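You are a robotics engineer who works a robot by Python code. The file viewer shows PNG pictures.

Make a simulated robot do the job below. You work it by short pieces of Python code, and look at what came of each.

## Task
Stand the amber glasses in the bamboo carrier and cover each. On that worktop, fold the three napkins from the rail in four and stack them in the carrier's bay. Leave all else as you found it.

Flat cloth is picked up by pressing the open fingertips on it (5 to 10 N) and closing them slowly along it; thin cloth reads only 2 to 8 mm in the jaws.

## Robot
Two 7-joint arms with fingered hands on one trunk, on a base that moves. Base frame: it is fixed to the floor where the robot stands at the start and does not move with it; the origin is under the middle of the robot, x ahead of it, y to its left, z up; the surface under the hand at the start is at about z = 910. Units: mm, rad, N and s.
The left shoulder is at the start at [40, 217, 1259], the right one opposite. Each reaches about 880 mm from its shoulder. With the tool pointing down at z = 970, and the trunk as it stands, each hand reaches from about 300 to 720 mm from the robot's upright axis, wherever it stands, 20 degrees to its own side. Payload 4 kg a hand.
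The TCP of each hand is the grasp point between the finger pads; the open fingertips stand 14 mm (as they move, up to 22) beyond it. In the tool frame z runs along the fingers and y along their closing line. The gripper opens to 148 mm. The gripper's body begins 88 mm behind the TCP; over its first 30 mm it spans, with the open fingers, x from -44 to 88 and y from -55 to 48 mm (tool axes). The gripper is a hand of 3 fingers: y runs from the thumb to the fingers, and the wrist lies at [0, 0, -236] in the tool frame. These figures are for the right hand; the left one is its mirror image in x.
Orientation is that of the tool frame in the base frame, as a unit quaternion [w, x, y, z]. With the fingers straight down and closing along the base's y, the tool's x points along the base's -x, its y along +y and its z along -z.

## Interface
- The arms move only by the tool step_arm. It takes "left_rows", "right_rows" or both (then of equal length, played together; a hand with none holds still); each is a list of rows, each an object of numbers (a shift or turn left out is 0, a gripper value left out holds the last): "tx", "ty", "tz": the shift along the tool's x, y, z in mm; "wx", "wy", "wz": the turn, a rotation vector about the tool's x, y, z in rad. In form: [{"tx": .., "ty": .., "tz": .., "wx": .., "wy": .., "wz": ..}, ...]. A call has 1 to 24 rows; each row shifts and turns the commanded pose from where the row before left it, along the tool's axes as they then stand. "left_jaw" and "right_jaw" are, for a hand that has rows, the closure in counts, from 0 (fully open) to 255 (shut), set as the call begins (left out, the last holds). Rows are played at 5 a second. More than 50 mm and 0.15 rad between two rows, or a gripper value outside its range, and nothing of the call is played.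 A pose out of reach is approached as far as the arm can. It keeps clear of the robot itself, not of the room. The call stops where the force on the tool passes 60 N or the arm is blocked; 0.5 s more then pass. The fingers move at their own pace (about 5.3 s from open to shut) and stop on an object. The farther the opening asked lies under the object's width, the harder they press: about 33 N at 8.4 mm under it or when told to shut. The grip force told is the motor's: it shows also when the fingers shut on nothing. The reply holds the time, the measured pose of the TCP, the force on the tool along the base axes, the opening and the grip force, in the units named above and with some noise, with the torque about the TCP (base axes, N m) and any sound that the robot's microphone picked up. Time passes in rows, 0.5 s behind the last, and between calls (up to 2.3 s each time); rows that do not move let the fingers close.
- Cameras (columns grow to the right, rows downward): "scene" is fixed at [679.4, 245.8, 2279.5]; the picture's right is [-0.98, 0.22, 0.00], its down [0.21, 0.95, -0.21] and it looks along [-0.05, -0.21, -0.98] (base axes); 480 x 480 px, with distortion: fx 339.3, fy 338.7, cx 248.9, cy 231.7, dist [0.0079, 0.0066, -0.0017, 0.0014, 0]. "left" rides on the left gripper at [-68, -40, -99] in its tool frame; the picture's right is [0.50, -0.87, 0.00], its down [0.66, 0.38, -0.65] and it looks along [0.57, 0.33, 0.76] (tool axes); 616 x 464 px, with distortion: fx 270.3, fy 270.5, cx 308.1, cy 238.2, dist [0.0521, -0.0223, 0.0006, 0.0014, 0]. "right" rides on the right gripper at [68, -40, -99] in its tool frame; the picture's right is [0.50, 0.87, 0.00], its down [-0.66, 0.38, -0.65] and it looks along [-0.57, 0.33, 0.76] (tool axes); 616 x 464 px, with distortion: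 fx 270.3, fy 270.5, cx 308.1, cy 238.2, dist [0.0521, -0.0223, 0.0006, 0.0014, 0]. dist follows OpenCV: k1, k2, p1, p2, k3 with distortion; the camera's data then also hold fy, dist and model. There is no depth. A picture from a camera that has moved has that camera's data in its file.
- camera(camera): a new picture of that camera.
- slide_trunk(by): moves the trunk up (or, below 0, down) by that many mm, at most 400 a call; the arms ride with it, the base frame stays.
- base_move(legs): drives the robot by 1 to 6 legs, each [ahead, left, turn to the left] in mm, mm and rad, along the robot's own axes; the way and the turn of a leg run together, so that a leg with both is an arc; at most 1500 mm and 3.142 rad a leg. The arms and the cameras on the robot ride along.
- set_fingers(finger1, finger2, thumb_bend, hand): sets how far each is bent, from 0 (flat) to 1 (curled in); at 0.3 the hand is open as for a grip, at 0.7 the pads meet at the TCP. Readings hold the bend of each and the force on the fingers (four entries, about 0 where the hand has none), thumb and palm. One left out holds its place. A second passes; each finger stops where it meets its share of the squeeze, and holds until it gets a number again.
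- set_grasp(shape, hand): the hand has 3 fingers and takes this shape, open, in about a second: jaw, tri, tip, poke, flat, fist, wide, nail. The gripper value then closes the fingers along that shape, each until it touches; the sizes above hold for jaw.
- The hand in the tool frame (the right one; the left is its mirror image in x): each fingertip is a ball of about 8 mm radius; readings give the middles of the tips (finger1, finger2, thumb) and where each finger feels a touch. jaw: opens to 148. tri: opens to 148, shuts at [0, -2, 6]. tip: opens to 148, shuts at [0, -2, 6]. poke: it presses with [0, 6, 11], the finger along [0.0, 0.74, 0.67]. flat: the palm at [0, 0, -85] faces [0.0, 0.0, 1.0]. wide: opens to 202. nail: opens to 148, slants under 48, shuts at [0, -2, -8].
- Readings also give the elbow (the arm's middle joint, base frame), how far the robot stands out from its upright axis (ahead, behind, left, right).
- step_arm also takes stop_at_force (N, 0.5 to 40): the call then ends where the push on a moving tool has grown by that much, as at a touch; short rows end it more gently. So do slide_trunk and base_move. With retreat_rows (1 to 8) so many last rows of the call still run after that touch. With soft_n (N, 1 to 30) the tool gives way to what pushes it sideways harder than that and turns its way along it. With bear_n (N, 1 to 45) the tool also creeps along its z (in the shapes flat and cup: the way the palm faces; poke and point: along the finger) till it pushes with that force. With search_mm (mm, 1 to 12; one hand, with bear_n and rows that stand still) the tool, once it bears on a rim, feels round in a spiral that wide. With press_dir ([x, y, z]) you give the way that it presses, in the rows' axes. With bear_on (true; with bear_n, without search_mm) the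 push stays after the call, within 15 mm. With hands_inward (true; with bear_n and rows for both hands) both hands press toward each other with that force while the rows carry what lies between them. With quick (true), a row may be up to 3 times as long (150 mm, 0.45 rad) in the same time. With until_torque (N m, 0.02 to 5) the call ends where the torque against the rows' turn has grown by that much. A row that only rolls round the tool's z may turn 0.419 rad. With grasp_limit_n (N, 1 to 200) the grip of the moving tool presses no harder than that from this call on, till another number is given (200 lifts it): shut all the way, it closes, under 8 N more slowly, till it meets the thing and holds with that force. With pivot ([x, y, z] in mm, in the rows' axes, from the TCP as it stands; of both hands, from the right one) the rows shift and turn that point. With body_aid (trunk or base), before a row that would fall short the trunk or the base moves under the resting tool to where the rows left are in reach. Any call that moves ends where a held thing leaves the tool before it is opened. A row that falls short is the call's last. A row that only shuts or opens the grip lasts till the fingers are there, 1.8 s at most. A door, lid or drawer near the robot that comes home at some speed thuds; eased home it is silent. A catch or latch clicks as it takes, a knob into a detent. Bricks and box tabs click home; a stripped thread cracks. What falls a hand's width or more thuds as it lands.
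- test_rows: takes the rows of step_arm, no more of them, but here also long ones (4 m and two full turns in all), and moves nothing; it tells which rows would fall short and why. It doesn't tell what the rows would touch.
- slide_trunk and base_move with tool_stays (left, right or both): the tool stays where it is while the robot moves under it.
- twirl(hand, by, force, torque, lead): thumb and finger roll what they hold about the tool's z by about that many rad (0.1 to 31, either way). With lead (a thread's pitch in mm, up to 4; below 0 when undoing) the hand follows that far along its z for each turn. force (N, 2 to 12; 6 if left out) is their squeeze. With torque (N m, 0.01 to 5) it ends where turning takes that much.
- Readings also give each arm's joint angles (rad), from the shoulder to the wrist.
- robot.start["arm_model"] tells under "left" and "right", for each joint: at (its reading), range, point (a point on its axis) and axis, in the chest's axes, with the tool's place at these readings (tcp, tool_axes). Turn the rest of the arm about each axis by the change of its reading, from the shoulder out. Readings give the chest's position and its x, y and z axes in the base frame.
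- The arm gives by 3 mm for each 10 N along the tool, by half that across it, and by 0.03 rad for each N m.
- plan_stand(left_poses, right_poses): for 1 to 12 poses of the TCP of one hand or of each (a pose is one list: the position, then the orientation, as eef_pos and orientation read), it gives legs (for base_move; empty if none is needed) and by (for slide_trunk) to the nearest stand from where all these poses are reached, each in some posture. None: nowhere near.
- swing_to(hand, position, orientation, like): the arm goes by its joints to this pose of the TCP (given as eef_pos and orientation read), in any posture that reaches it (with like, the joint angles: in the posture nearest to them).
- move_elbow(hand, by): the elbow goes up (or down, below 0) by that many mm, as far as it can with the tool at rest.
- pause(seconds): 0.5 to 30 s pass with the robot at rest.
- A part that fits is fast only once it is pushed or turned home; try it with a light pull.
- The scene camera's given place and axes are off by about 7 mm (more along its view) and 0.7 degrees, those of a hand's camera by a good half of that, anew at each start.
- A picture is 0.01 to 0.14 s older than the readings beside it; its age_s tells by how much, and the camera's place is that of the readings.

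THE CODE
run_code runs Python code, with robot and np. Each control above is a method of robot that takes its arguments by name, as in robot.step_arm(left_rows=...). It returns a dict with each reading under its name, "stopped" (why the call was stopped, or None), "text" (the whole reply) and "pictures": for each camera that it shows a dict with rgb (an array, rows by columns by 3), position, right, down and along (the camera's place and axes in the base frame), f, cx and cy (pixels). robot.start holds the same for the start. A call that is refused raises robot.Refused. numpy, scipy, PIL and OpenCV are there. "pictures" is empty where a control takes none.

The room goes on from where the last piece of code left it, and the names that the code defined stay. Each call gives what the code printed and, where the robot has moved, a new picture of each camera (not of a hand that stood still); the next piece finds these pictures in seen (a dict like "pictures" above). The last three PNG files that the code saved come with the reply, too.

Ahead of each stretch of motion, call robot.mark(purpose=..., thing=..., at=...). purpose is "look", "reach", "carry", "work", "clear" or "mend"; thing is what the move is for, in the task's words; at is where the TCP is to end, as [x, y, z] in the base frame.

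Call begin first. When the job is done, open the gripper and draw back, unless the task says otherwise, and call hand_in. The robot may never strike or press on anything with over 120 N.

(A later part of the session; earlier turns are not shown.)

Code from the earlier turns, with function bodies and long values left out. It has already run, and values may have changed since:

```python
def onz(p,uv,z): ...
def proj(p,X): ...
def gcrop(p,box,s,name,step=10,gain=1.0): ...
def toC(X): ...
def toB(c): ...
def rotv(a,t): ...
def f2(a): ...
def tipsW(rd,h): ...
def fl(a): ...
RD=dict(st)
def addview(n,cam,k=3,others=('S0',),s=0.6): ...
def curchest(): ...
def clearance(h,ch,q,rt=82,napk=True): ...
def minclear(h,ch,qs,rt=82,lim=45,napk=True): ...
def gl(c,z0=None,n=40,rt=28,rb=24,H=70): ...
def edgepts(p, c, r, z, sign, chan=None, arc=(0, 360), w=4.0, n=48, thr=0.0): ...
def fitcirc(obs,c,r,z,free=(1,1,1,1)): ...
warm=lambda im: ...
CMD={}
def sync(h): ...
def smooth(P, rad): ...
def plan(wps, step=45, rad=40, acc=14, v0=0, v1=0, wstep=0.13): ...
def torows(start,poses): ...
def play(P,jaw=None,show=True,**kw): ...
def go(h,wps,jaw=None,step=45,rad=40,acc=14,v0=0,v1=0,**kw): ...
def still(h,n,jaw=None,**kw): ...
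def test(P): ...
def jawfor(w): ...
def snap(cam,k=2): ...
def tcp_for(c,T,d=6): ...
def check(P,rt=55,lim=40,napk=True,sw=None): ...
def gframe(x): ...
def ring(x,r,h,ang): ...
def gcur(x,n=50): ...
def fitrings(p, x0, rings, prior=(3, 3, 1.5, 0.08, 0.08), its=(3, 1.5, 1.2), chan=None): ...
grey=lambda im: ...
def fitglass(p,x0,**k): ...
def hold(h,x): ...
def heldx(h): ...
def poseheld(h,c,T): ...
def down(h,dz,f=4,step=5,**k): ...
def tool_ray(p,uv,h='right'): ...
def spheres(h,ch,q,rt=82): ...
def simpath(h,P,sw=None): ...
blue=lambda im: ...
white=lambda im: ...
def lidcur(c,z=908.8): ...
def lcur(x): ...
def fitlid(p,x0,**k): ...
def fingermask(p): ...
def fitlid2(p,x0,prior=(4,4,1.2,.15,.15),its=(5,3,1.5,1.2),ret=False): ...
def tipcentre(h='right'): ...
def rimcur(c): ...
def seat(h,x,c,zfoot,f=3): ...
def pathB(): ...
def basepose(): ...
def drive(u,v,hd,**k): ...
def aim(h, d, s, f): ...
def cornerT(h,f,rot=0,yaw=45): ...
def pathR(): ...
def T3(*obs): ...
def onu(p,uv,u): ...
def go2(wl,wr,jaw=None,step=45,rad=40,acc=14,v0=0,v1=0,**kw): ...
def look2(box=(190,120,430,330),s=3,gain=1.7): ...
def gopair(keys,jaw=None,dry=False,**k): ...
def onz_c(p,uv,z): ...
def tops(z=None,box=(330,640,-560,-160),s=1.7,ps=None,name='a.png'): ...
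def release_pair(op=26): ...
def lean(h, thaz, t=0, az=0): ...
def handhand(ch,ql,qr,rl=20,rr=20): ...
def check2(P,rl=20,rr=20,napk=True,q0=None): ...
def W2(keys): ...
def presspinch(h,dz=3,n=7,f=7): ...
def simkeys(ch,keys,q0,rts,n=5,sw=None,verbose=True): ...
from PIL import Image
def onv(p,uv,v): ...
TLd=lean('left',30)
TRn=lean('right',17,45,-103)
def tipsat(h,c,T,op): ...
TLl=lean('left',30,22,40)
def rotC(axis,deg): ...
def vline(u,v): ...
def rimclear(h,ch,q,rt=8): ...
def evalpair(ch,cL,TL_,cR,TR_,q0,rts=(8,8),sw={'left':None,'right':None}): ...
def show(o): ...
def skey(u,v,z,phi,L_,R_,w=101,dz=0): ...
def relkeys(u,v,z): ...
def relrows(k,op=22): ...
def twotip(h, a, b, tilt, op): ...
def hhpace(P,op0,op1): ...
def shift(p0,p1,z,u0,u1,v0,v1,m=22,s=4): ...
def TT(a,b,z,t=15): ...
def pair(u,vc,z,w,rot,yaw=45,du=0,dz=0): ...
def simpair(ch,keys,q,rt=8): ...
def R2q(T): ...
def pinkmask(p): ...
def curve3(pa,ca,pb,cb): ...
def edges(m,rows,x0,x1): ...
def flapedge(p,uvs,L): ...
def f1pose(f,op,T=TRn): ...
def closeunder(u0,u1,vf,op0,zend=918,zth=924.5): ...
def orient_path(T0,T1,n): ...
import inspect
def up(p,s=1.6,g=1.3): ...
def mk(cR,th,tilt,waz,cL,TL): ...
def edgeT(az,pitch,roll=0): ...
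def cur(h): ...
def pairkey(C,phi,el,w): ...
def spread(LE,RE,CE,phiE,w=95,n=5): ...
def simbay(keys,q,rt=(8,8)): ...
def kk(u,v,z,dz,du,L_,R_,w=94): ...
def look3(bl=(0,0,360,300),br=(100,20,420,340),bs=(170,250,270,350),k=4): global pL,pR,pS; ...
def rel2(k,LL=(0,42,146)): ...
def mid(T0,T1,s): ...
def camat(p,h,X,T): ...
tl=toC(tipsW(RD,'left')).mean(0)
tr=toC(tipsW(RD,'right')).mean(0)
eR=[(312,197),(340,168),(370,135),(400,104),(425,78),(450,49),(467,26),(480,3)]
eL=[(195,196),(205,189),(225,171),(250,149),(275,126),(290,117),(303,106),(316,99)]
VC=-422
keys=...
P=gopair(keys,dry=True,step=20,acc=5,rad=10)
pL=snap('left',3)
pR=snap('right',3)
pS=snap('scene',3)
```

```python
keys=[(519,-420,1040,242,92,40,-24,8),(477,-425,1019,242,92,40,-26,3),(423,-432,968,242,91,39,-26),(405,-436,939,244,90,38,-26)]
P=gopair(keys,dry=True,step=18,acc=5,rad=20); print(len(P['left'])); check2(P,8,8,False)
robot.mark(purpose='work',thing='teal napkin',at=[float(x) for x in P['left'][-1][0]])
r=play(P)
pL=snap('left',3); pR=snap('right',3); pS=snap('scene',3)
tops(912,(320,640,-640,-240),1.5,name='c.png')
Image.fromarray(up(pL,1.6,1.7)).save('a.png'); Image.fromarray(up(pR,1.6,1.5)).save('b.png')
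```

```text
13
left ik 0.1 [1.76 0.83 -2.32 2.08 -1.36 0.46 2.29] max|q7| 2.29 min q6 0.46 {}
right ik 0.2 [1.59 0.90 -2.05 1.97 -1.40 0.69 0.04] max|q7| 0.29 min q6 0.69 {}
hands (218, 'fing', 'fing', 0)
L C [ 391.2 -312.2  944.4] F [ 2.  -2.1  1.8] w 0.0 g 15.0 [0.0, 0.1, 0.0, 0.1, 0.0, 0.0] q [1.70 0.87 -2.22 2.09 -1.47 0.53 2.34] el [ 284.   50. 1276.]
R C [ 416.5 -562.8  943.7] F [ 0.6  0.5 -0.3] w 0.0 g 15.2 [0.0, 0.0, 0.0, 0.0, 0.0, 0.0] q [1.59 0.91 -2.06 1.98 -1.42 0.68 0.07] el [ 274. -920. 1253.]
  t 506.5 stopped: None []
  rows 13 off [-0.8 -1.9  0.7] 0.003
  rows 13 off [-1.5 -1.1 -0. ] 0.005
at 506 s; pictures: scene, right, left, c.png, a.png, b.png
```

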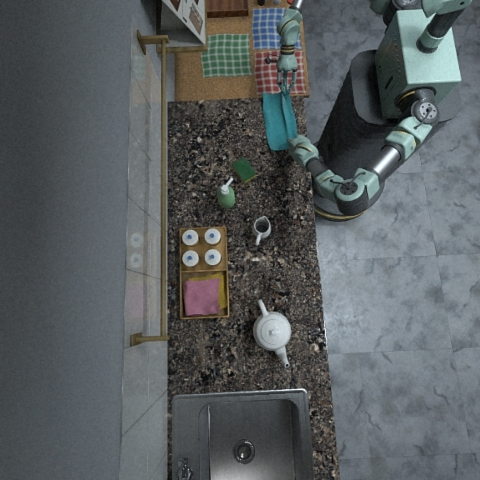

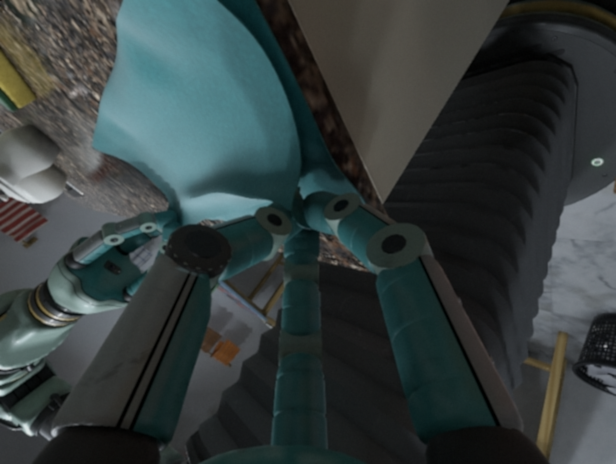

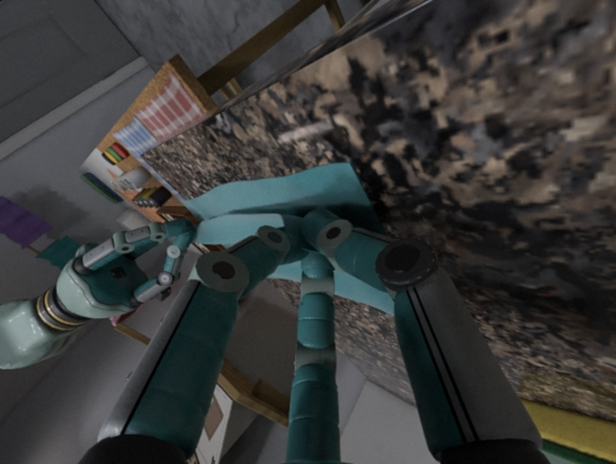

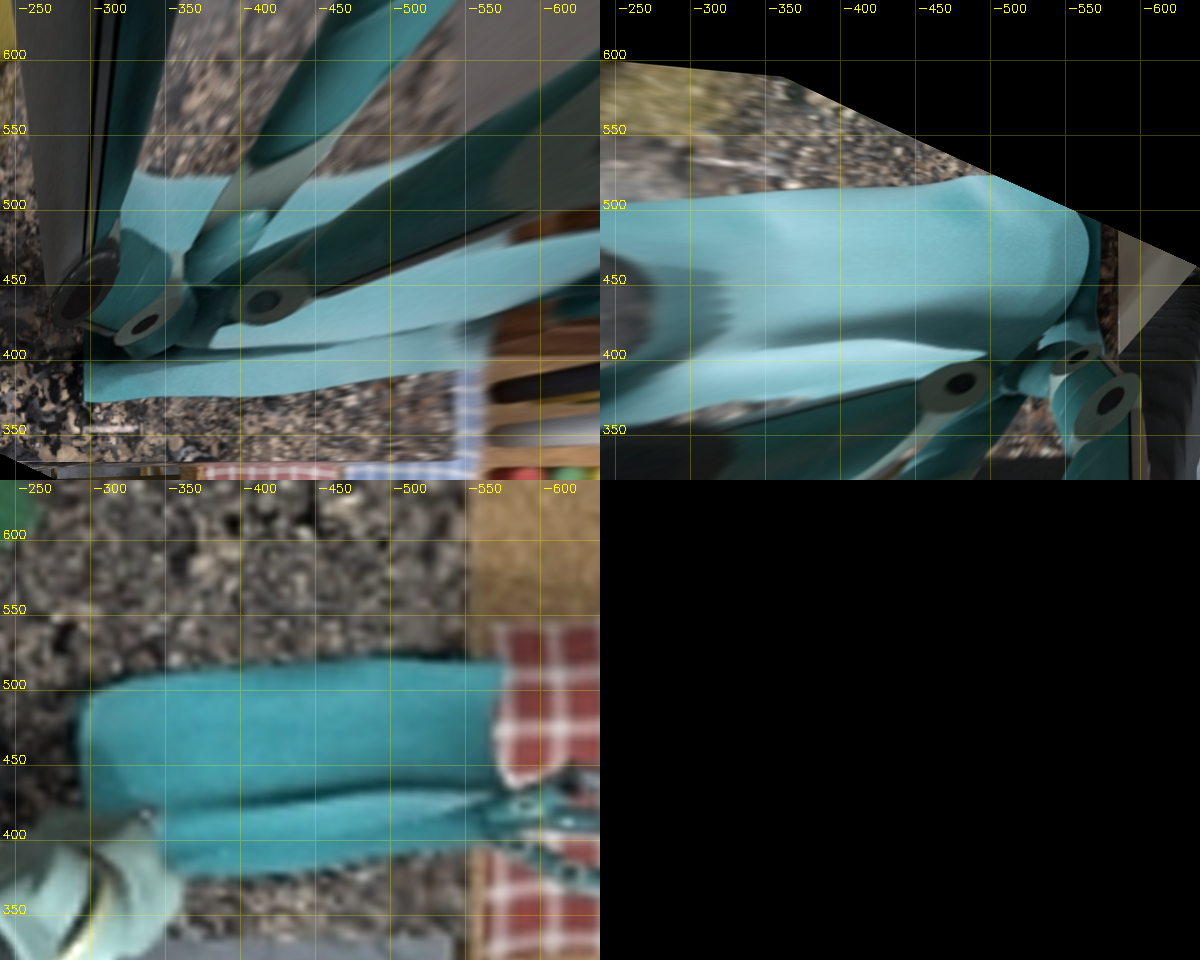

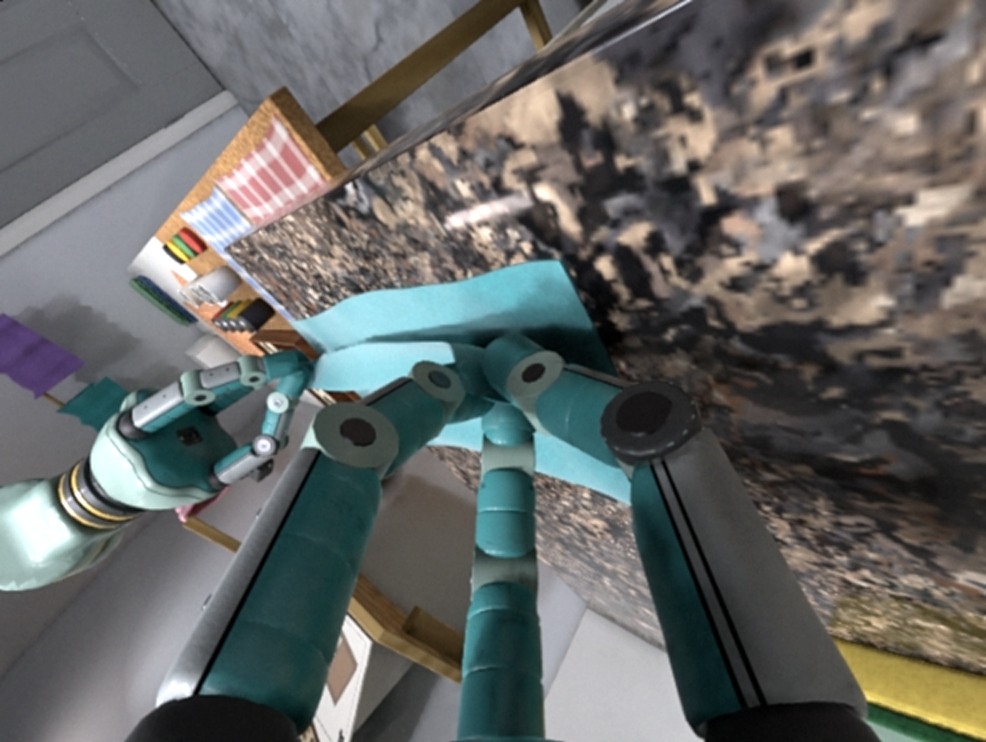

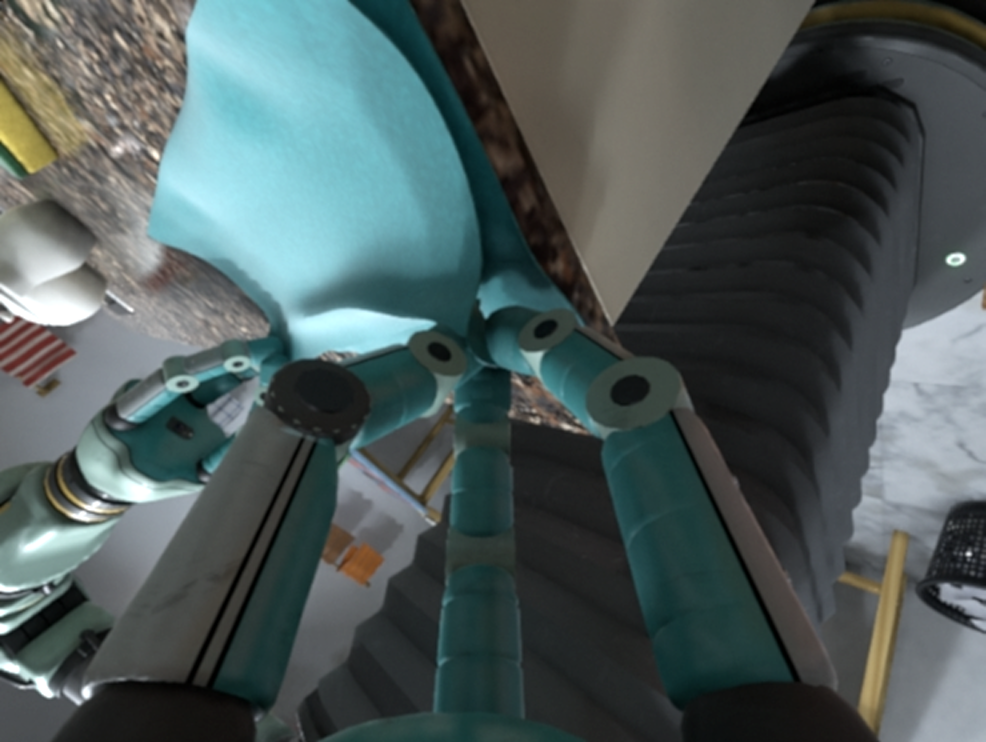

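```python
def desc(h,T):
    z=toC(T[:,2]); tilt=np.degrees(np.arccos(-z[2])); waz=np.degrees(np.arctan2(-z[1],-z[0]))
    b=np.radians(waz); U=rotv(toB(np.cross([0,0,1],[np.cos(b),np.sin(b),0])),-np.radians(tilt))@T; t=toC(-U[:,1])
    return round(np.degrees(np.arctan2(t[1],t[0]))),round(tilt),round(waz)
for n,h in(('TLd','left'),('TLl','left'),('TRn','right')): print(n,desc(h,globals()[n]))
print(desc('left',CMD['left'][1]),desc('right',CMD['right'][1]))
print(tipsat('left',[0,0,0],TLd,42)); print(tipsat('right',f1pose([405,-568.5,879.5],70),TRn,70),f1pose([405,-568.5,879.5],70))
for X,T in closeunder(405,409,-569,70)[::3]+closeunder(405,409,-569,70)[-1:]: print(toC(X))
print(tipsat('right',toC(closeunder(405,409,-569,70)[-1][0]),TRn,0))
gcrop(pS,(250,80,320,165),11,'c.png',gain=1.5,step=5)
```

```text
TLd (30, 0, -180)
TLl (30, 22, 40)
TRn (17, 45, -103)
(90, 38, 90) (30, 38, -90)
[[-25.1  14.5  -6. ]
 [ -0.  -29.   -6. ]
 [ 25.1  14.5  -6. ]]
[[ 405.  -568.5  879.5]
 [ 379.  -515.7  925.1]
 [ 451.5 -532.4  925.1]] [ 410.9 -543.   914.1]
[ 410.3 -547.4  915.6]
[ 410.  -553.2  918.7]
[ 409.7 -558.9  922.1]
[ 409.3 -564.7  925.8]
[ 409.3 -567.6  927.9]
[ 409.3 -567.6  927.9]
[[ 409.  -569.   918. ]
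 [ 404.2 -559.2  926.5]
 [ 417.7 -562.3  926.5]]
at 506 s; pictures: c.png
```

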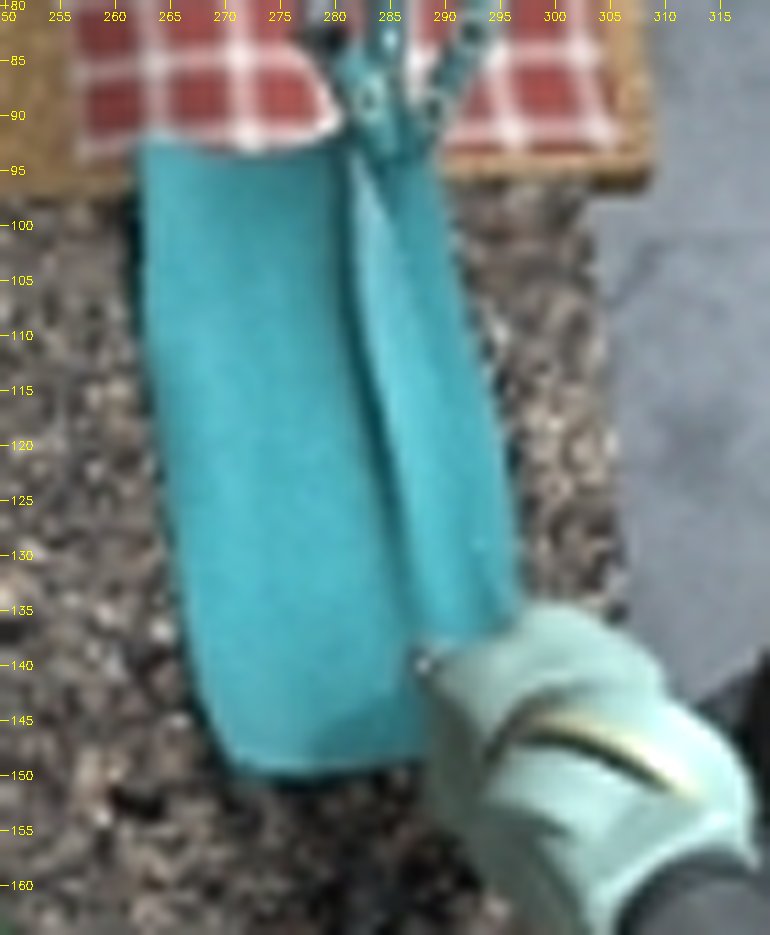

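```python
def PW(ks): # TCP poses in worktop axes
    return {'left':[(toB(k[0]),k[1]) for k in ks],'right':[(toB(k[2]),k[3]) for k in ks]}
def pk(*a):
    (a1,A),(b1,B)=pair(*a); return (a1,A,b1,B)
rel=[pk(406,-436,937,248,90,38,-26),pk(406,-436,937,250,90,38,-26),pk(406,-436,937,250,90,38,-26)]
P1=PW(rel)
P2=PW([pk(406,-436,937,250,90,38,-26),pk(406,-436,938,252,90,38,-26),pk(406,-436,940,257,90,38,-26),pk(406,-436,945,268,90,38,-27),pk(406,-436,954,284,90,38,-29),pk(406,-436,968,302,90,38,-30)])
save=dict(CMD); CMD['left']=P2['left'][-1]; CMD['right']=P2['right'][-1]
TL0=CMD['left'][1]
cRw=f1pose([400,-612,900],70)
P3=plan(PW([(np.array([430,-380,1010.]),mid(TL0,TLd,.45),(toC(CMD['right'][0])+cRw)/2+[0,-8,3],mid(CMD['right'][1],TRn,.5)),(np.array([503,-528,990.]),TLd,cRw,TRn)]),step=32,acc=10,v0=14,rad=60)
CMD.update(save)
PP={h:P2[h]+P3[h] for h in P2}; print(len(PP['left'])); Qe=check2(PP,29,43,False); print(test(PP)[:40]); print(tipsat('right',cRw,TRn,70))
```

```text
18
left ik 0.2 [1.83 -0.18 -2.17 1.19 -1.41 1.30 1.32] max|q7| 2.29 min q6 0.54 {}
right ik 0.2 [1.51 1.06 -2.08 2.07 -1.49 0.43 0.28] max|q7| 0.28 min q6 0.43 {}
hands (41, 'fing', 'fing', 17)
every row is in reach
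left fingertips at
[[ 400.  -612.   900. ]
 [ 374.  -559.2  945.6]
 [ 446.5 -575.9  945.6]]
at 506 s; pictures: scene
```

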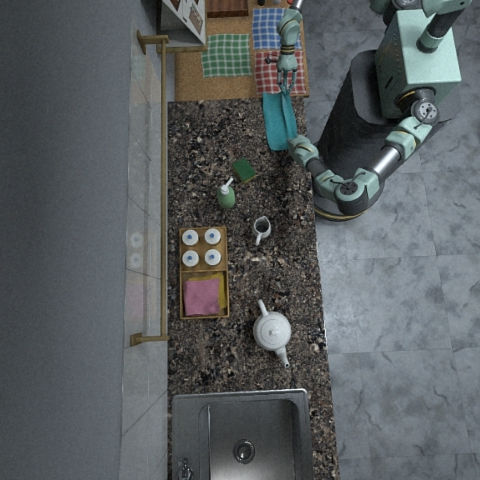

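```python
r=play(P1)
robot.mark(purpose='reach',thing='teal napkin',at=[float(x) for x in toB([503,-535,927])])
r=play(PP,jaw={'left':jawfor(42),'right':jawfor(70)})
pL=snap('left',4); pR=snap('right',4); pS=snap('scene',3)
tops(912,(340,580,-620,-260),1.7,name='c.png')
Image.fromarray(up(pL,1.6,1.5)).save('a.png'); Image.fromarray(up(pR,1.6,1.5)).save('b.png')
print(toC(pL['position']),toC(pR['position']))
```

```text
L C [ 392.  -309.9  941.9] F [ 2.3 -3.5  2. ] w 0.0 g 14.7 [0.0, 0.1, 0.0, 0.1, 0.1, 0.0] q [1.69 0.87 -2.22 2.08 -1.46 0.53 2.32] el [ 283.   50. 1274.]
R C [ 417.6 -565.   942.2] F [ 0.3  2.3 -0.6] w 0.0 g 15.3 [0.0, 0.1, 0.1, 0.1, 0.0, 0.1] q [1.58 0.91 -2.05 1.98 -1.42 0.68 0.05] el [ 273. -921. 1252.]
  t 507.2 stopped: None []
  rows 3 off [-1.  -2.6  0.2] 0.004
  rows 3 off [-1.4 -0.3  0.5] 0.005
L C [ 502.1 -529.9  990.4] F [ 0.1 -0.5 -0.4] w 43.0 g 0.1 [0.0, 0.0, 0.0, 0.0, 0.0, 0.0] q [1.84 -0.17 -2.15 1.22 -1.43 1.31 1.35] el [ 376. -301. 1339.]
R C [ 405.2 -587.1  934.3] F [ 0.9 -0.7 -0.2] w 70.0 g 0.0 [0.0, 0.0, 0.0, 0.0, 0.1, 0.0] q [1.54 1.06 -2.11 2.09 -1.52 0.41 0.33] el [ 229. -954. 1238.]
  t 512.9 stopped: None []
  rows 18 off [-0.9 -1.9  0.4] 0.007
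  rows 18 off [-0.7 -0.6 -0.3] 0.007
[ 502.2 -446.  1087.5] [ 448.6 -699.1  972.3]
at 513 s; pictures: scene, right, left, c.png, a.png, b.png
```

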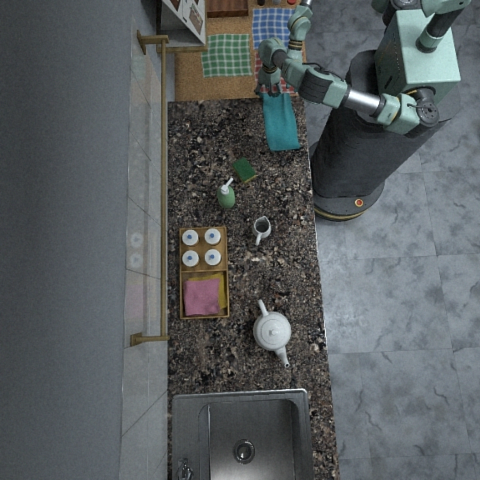

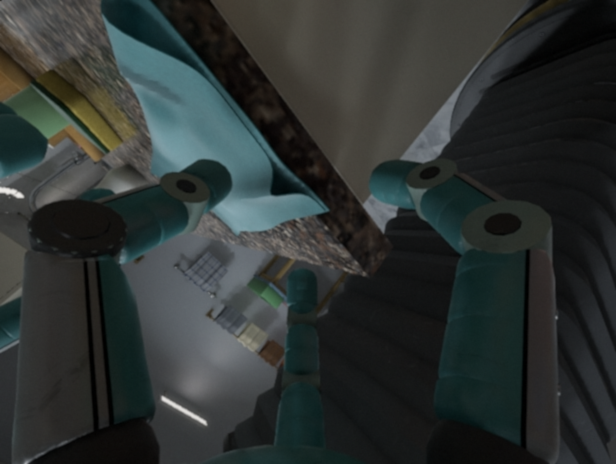

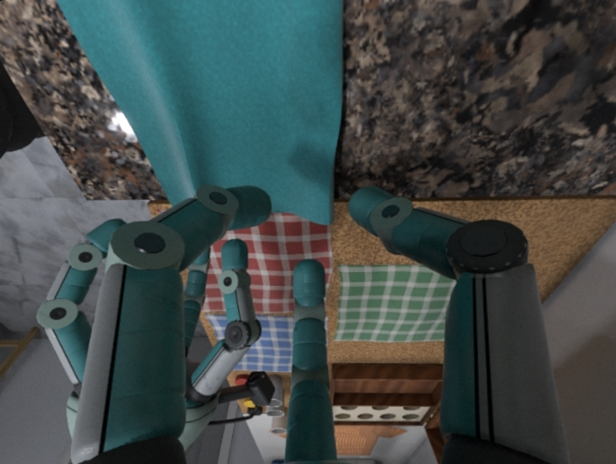

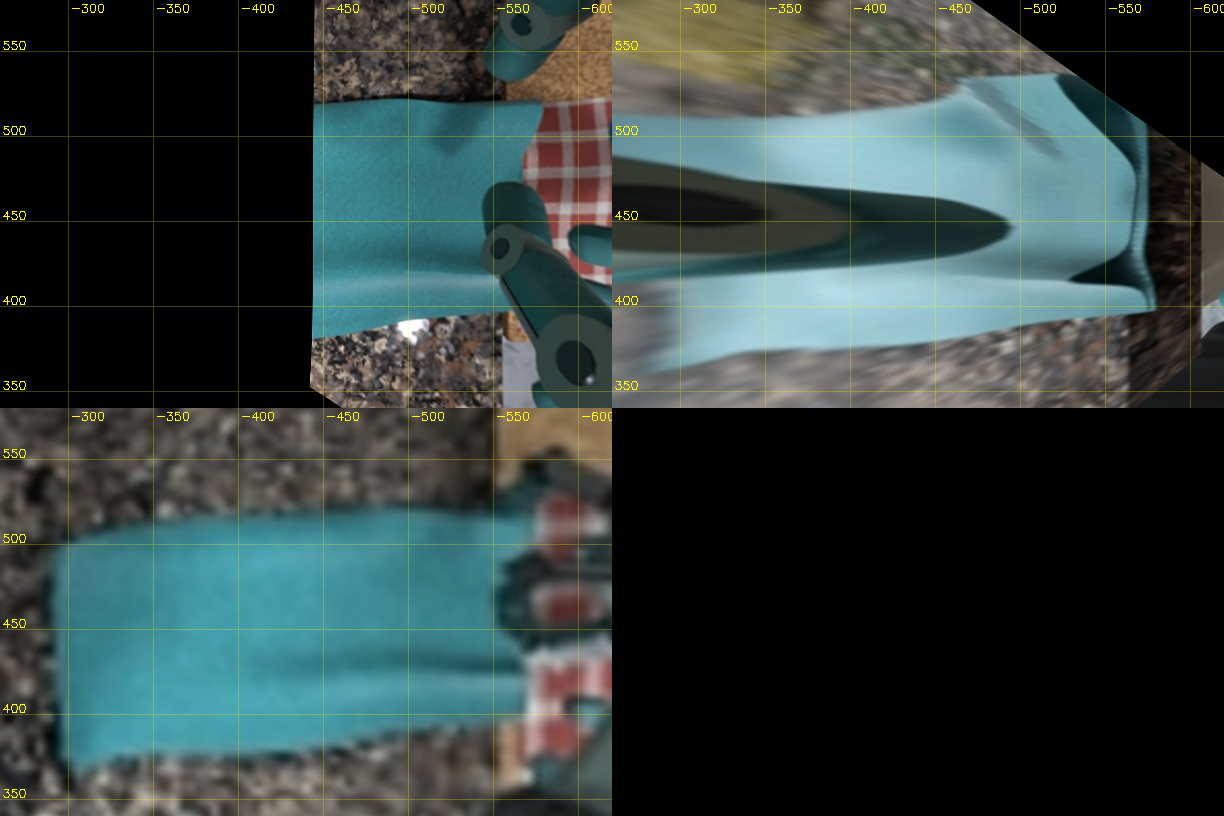

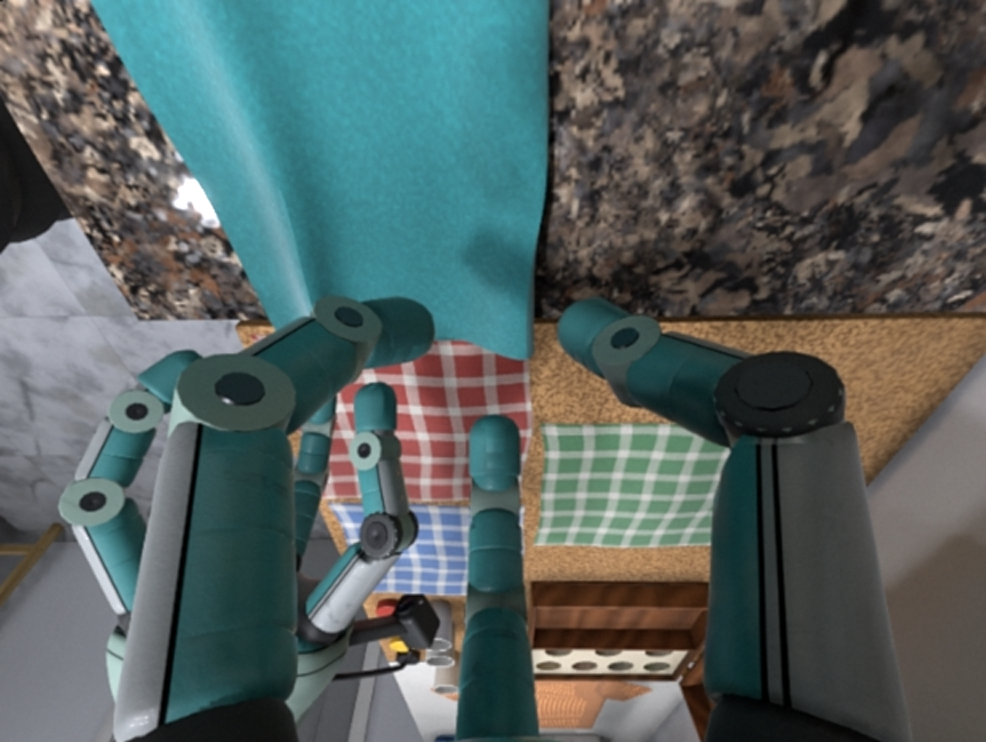

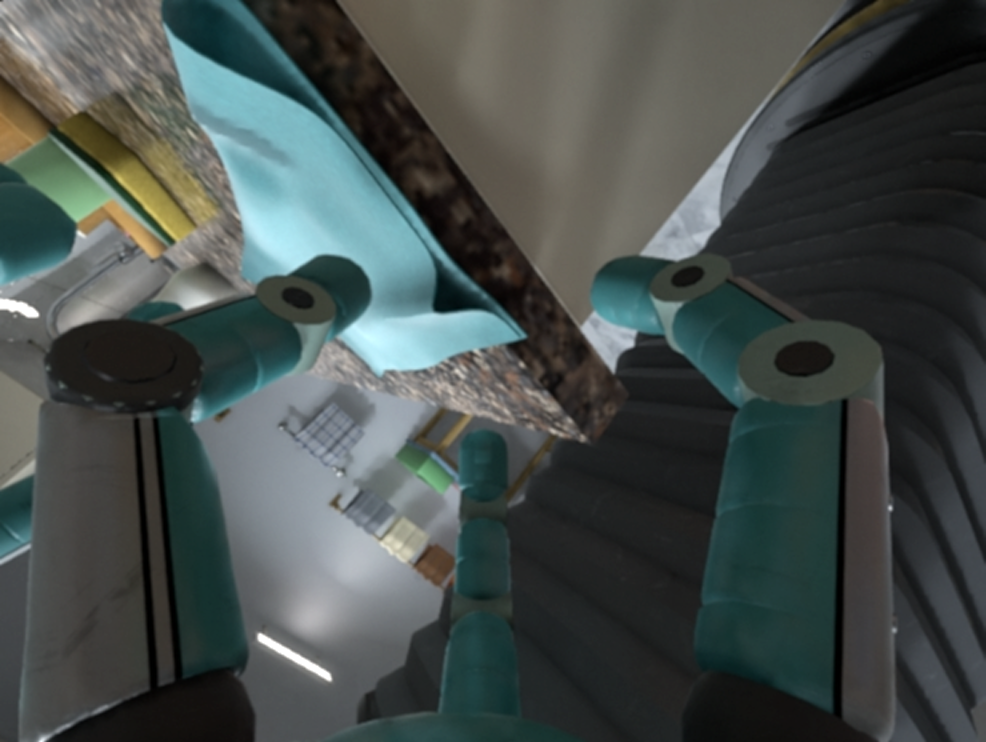

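```python
gcrop(pR,(90,0,400,290),3.3,'b.png',gain=1.7,step=10); gcrop(pL,(130,120,400,260),3.7,'a.png',gain=1.5,step=10)
T3((pL,(331,224)),(pR,(104,12)))
print('edge of table',[toC(onz(pR,uv,908.6)).round(1) for uv in[(365,275),(345,245),(300,185),(200,55)]],[toC(onz(pL,uv,908.6)).round(1) for uv in[(100,199),(150,200),(400,199),(550,196)]])
print('hem corner',[onv(pR,(329,210),v).round(1) for v in(-570,-573,-576)])
print('loop',[onv(pR,uv,-568).round(1) for uv in[(103,12),(106,22),(120,35),(150,50),(185,65),(205,90),(135,5),(150,15)]])
print('ridge',[onv(pR,uv,-566).round(1) for uv in[(262,150),(272,172),(271,193),(285,194),(300,193),(315,201)]])
```

```text
[ 516.7 -566.8  926.6] [2.1 2.1]
edge of table [array([ 332. , -551.9,  908.6]), array([ 364.3, -559. ,  908.6]), array([ 414.2, -564.9,  908.6]), array([ 485.4, -570.9,  908.6])] [array([ 343.9, -557.3,  908.6]), array([ 380.8, -558.2,  908.6]), array([ 572.1, -558. ,  908.6]), array([ 681.9, -556.6,  908.6])]
hem corner [array([ 393.3, -570. ,  907.1]), array([ 394.6, -573. ,  908.6]), array([ 395.9, -576. ,  910.1])]
loop [array([ 514. , -568. ,  926.8]), array([ 511.1, -568. ,  928.6]), array([ 505.8, -568. ,  928. ]), array([ 497. , -568. ,  922.9]), array([ 486.5, -568. ,  915.6]), array([ 475.2, -568. ,  916.1]), array([ 511.1, -568. ,  915.2]), array([ 506.1, -568. ,  913.1])]
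ridge [array([ 441. , -566. ,  912.9]), array([ 429.9, -566. ,  916.6]), array([ 422.8, -566. ,  924.7]), array([ 417.1, -566. ,  919.2]), array([ 411.4, -566. ,  912.2]), array([ 401.8, -566. ,  908.3])]
at 513 s; pictures: b.png, a.png
```

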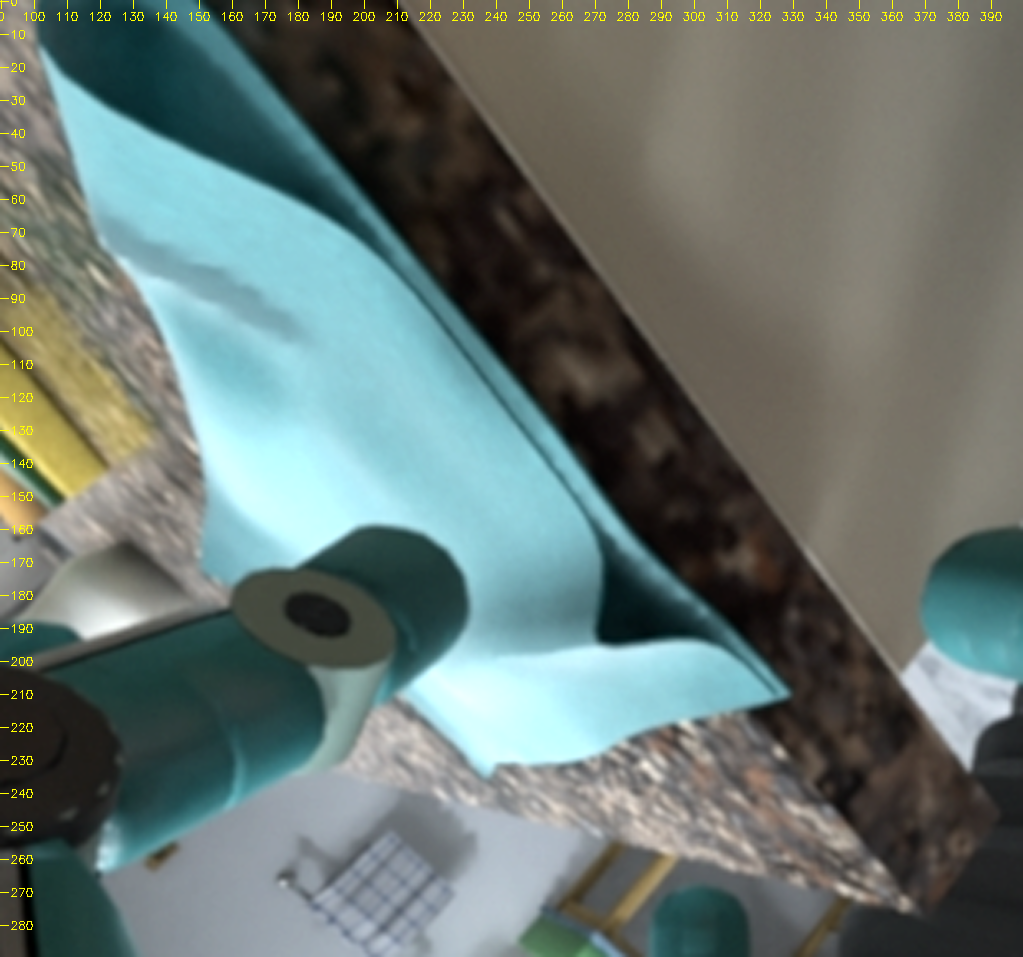

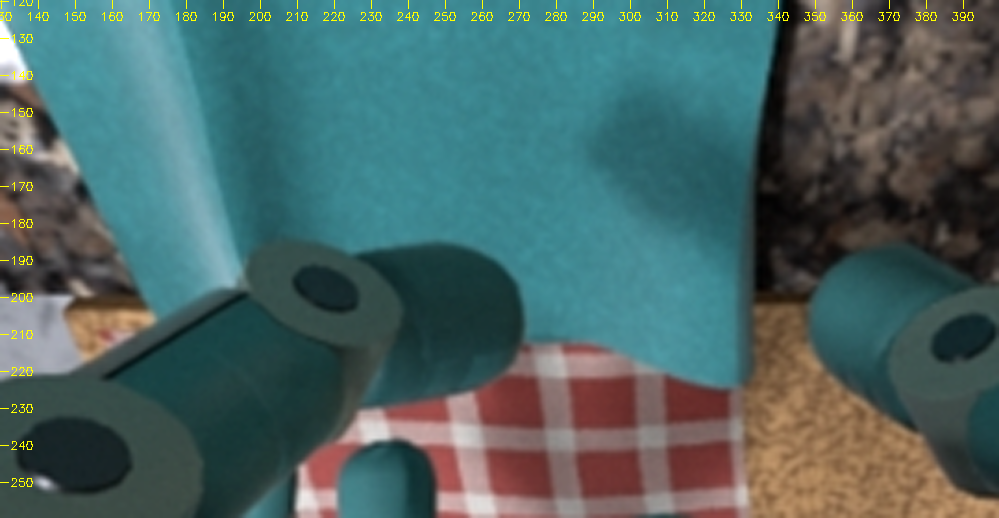

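```python
import linecache
fn=inspect.getsourcefile(closeunder) or closeunder.__code__.co_filename; print(fn)
ks=[k for k in linecache.cache if str(k)[:5]==str(fn)[:5]]; print(len(ks))
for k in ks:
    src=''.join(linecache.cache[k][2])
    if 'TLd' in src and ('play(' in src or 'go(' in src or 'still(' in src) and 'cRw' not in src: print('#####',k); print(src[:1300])
```

```text
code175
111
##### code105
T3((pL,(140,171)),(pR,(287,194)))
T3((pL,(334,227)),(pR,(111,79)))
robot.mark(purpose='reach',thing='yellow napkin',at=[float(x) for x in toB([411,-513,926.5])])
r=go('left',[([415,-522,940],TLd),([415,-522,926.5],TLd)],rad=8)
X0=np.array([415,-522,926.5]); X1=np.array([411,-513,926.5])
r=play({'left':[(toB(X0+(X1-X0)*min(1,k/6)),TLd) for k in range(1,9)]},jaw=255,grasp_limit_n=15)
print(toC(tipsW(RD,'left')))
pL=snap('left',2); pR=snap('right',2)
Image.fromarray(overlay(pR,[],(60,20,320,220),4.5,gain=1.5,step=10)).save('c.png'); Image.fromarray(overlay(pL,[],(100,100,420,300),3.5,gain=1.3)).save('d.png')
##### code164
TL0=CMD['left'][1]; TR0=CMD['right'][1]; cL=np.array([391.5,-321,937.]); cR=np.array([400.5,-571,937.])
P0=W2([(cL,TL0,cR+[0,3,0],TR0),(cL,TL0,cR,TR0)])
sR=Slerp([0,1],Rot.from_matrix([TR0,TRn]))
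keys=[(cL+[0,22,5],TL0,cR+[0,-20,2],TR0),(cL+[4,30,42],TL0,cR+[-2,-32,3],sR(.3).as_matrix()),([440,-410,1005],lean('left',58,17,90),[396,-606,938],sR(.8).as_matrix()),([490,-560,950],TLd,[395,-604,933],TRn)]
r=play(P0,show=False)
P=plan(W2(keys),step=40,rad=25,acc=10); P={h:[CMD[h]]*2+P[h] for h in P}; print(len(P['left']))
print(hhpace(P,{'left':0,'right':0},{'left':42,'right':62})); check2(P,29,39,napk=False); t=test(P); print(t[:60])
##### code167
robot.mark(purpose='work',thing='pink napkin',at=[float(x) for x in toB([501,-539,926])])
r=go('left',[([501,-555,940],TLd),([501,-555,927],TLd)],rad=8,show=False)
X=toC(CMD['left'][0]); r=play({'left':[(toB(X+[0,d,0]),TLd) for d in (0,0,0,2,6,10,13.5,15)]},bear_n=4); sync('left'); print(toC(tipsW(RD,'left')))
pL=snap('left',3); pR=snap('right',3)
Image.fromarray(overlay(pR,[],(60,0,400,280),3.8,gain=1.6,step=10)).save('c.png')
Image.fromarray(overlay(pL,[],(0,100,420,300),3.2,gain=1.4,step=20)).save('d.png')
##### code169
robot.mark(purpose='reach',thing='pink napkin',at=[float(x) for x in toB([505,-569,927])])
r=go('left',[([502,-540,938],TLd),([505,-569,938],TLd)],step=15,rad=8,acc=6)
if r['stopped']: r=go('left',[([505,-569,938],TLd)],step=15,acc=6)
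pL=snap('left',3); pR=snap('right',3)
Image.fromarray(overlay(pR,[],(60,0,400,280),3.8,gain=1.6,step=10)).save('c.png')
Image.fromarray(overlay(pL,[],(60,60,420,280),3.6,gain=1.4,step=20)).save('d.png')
at 513 s; pictures: none, as the robot has not moved
```

```python
X0=np.array([508,-565,926.5]); X1=np.array([504,-556,926.5])
P=plan({'left':[(toB([508,-565,945]),TLd),(toB(X0),TLd)]},step=22,rad=12,acc=7); check2(P,29,43,False)
robot.mark(purpose='reach',thing='teal napkin',at=[float(x) for x in toB(X1)])
r=play(P); print(toC(tipsW(RD,'left')))
r=play({'left':[(toB(X0+(X1-X0)*min(1,k/6)),TLd) for k in range(1,9)]},jaw=255,grasp_limit_n=15)
print(toC(tipsW(RD,'left')))
pL=snap('left',3); pR=snap('right',3)
gcrop(pR,(60,0,400,290),3.1,'b.png',gain=1.7,step=10); gcrop(pL,(100,100,420,320),3.2,'a.png',gain=1.7,step=10)
```

```text
left ik 0.2 [1.67 -0.30 -2.20 0.96 -1.44 1.30 1.28] max|q7| 1.33 min q6 1.3 {}
right ik 0.1 [1.54 1.05 -2.10 2.08 -1.50 0.42 0.31] max|q7| 0.31 min q6 0.42 {}
hands (22, 'fing', 'fing', 5)
L C [ 508.3 -566.5  926.9] F [ 0.2 -0.3  0.5] w 43.0 g 0.1 [0.1, 0.0, 0.0, 0.0, 0.0, 0.0] q [1.64 -0.28 -2.12 0.99 -1.56 1.36 1.30] el [ 374. -340. 1269.]
  t 514.7 stopped: None []
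  rows 7 off [ 0.3 -1.5  0.4] 0.007
[[ 482.8 -551.8  921. ]
 [ 507.5 -595.5  920.9]
 [ 533.6 -552.1  920.9]]
L C [ 503.8 -557.4  927.9] F [ 0.2 -0.8  1.1] w 0.0 g 14.7 [0.1, 0.1, 0.0, 0.1, 0.1, 0.1] q [1.66 -0.25 -2.12 1.05 -1.57 1.33 1.34] el [ 377. -328. 1274.]
  t 516.9 stopped: None []
  rows 8 off [-0.2 -1.4  1.4] 0.007
[[ 498.8 -554.2  921.3]
 [ 503.  -563.8  921. ]
 [ 514.9 -551.6  921.7]]
at 517 s; pictures: scene, left, b.png, a.png
```

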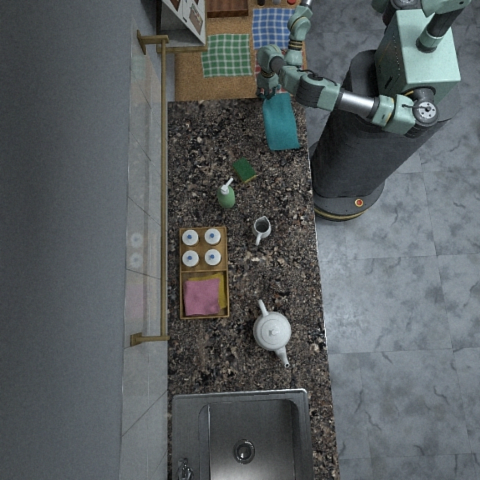

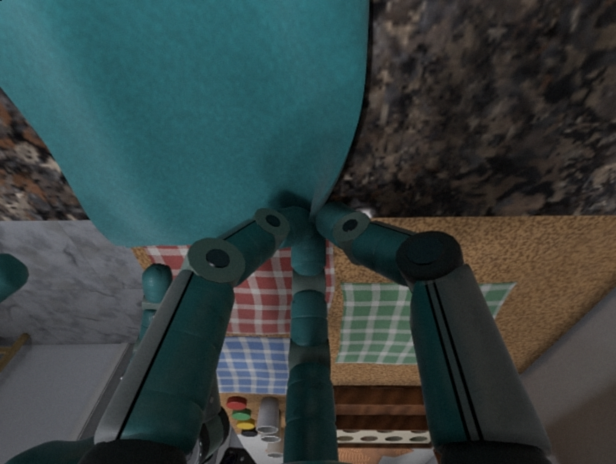

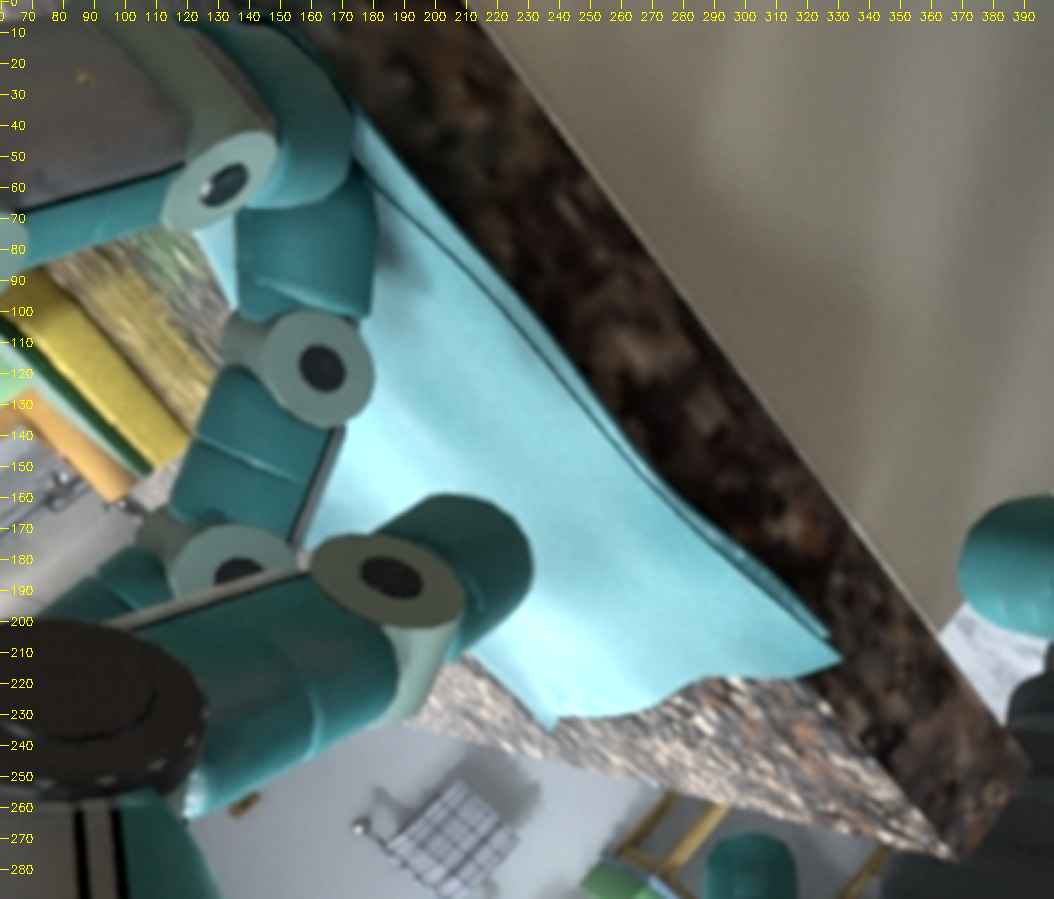

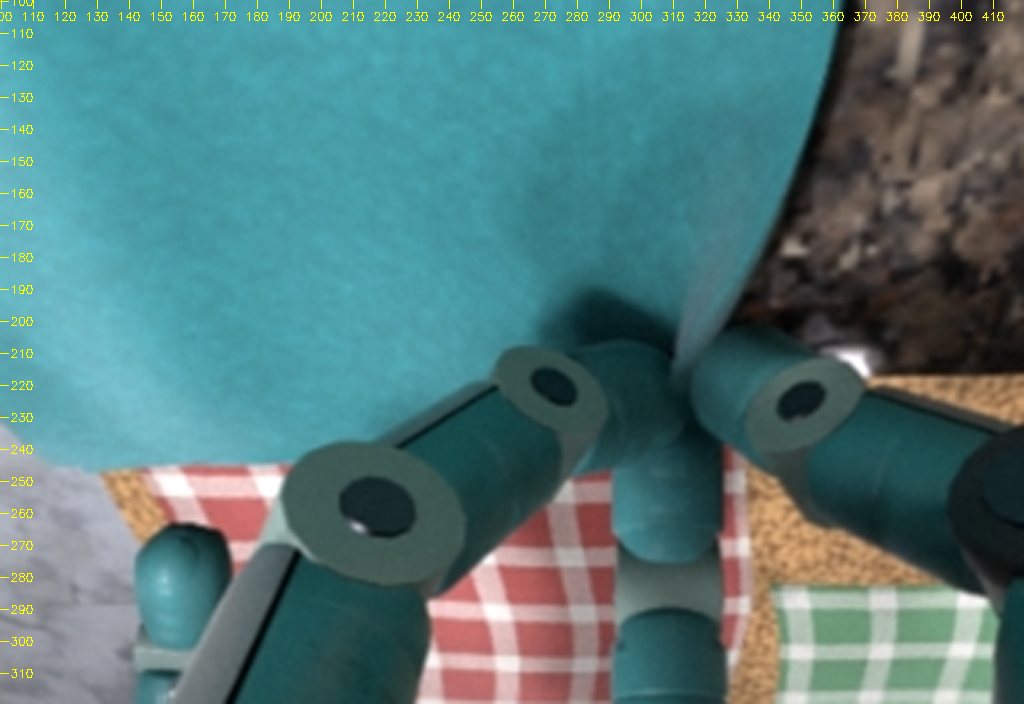

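```python
gcrop(pL,(260,170,380,270),8,'c.png',gain=2.2,step=10)
print('before',[toC(onz(pL,uv,911)).round(1) for uv in[(118,247),(150,245),(190,244)]])
T1=lean('left',30,10,40)
P=plan({'left':[(toB(tcp_for([504.5,-560,924],T1)),T1),(toB(tcp_for([505,-565,926],TLl)),TLl)]},step=24,rad=5,acc=8); print(len(P['left'])); check2(P,8,43,False)
robot.mark(purpose='work',thing='teal napkin',at=[float(x) for x in P['left'][-1][0]])
r=play(P); print(toC(tipsW(RD,'left')))
pL=snap('left',3); pR=snap('right',3)
gcrop(pR,(60,0,400,290),3.1,'b.png',gain=1.7,step=10); gcrop(pL,(60,80,420,320),2.9,'a.png',gain=1.7,step=10)
```

```text
before [array([ 399.2, -574.9,  911. ]), array([ 417. , -573.5,  911. ]), array([ 438.9, -572.9,  911. ])]
6
left ik 0.1 [1.50 -0.21 -1.98 0.69 -1.35 1.54 0.83] max|q7| 1.29 min q6 1.34 {}
right ik 0.1 [1.53 1.05 -2.10 2.07 -1.50 0.42 0.30] max|q7| 0.3 min q6 0.42 {}
hands (25, 'fing', 'fing', 0)
L C [ 507.2 -565.3  931.9] F [ 1.3 -0.5  0.2] w 0.0 g 15.2 [0.1, 0.1, 0.1, 0.0, 0.0, 0.0] q [1.51 -0.20 -1.98 0.73 -1.36 1.52 0.86] el [ 381. -315. 1229.]
  t 519.2 stopped: None []
  rows 6 off [ 0.5 -1.8  0.3] 0.005
[[ 500.4 -563.5  926.9]
 [ 504.1 -572.7  927.3]
 [ 514.3 -562.6  921.5]]
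at 520 s; pictures: scene, left, c.png, b.png, a.png
```

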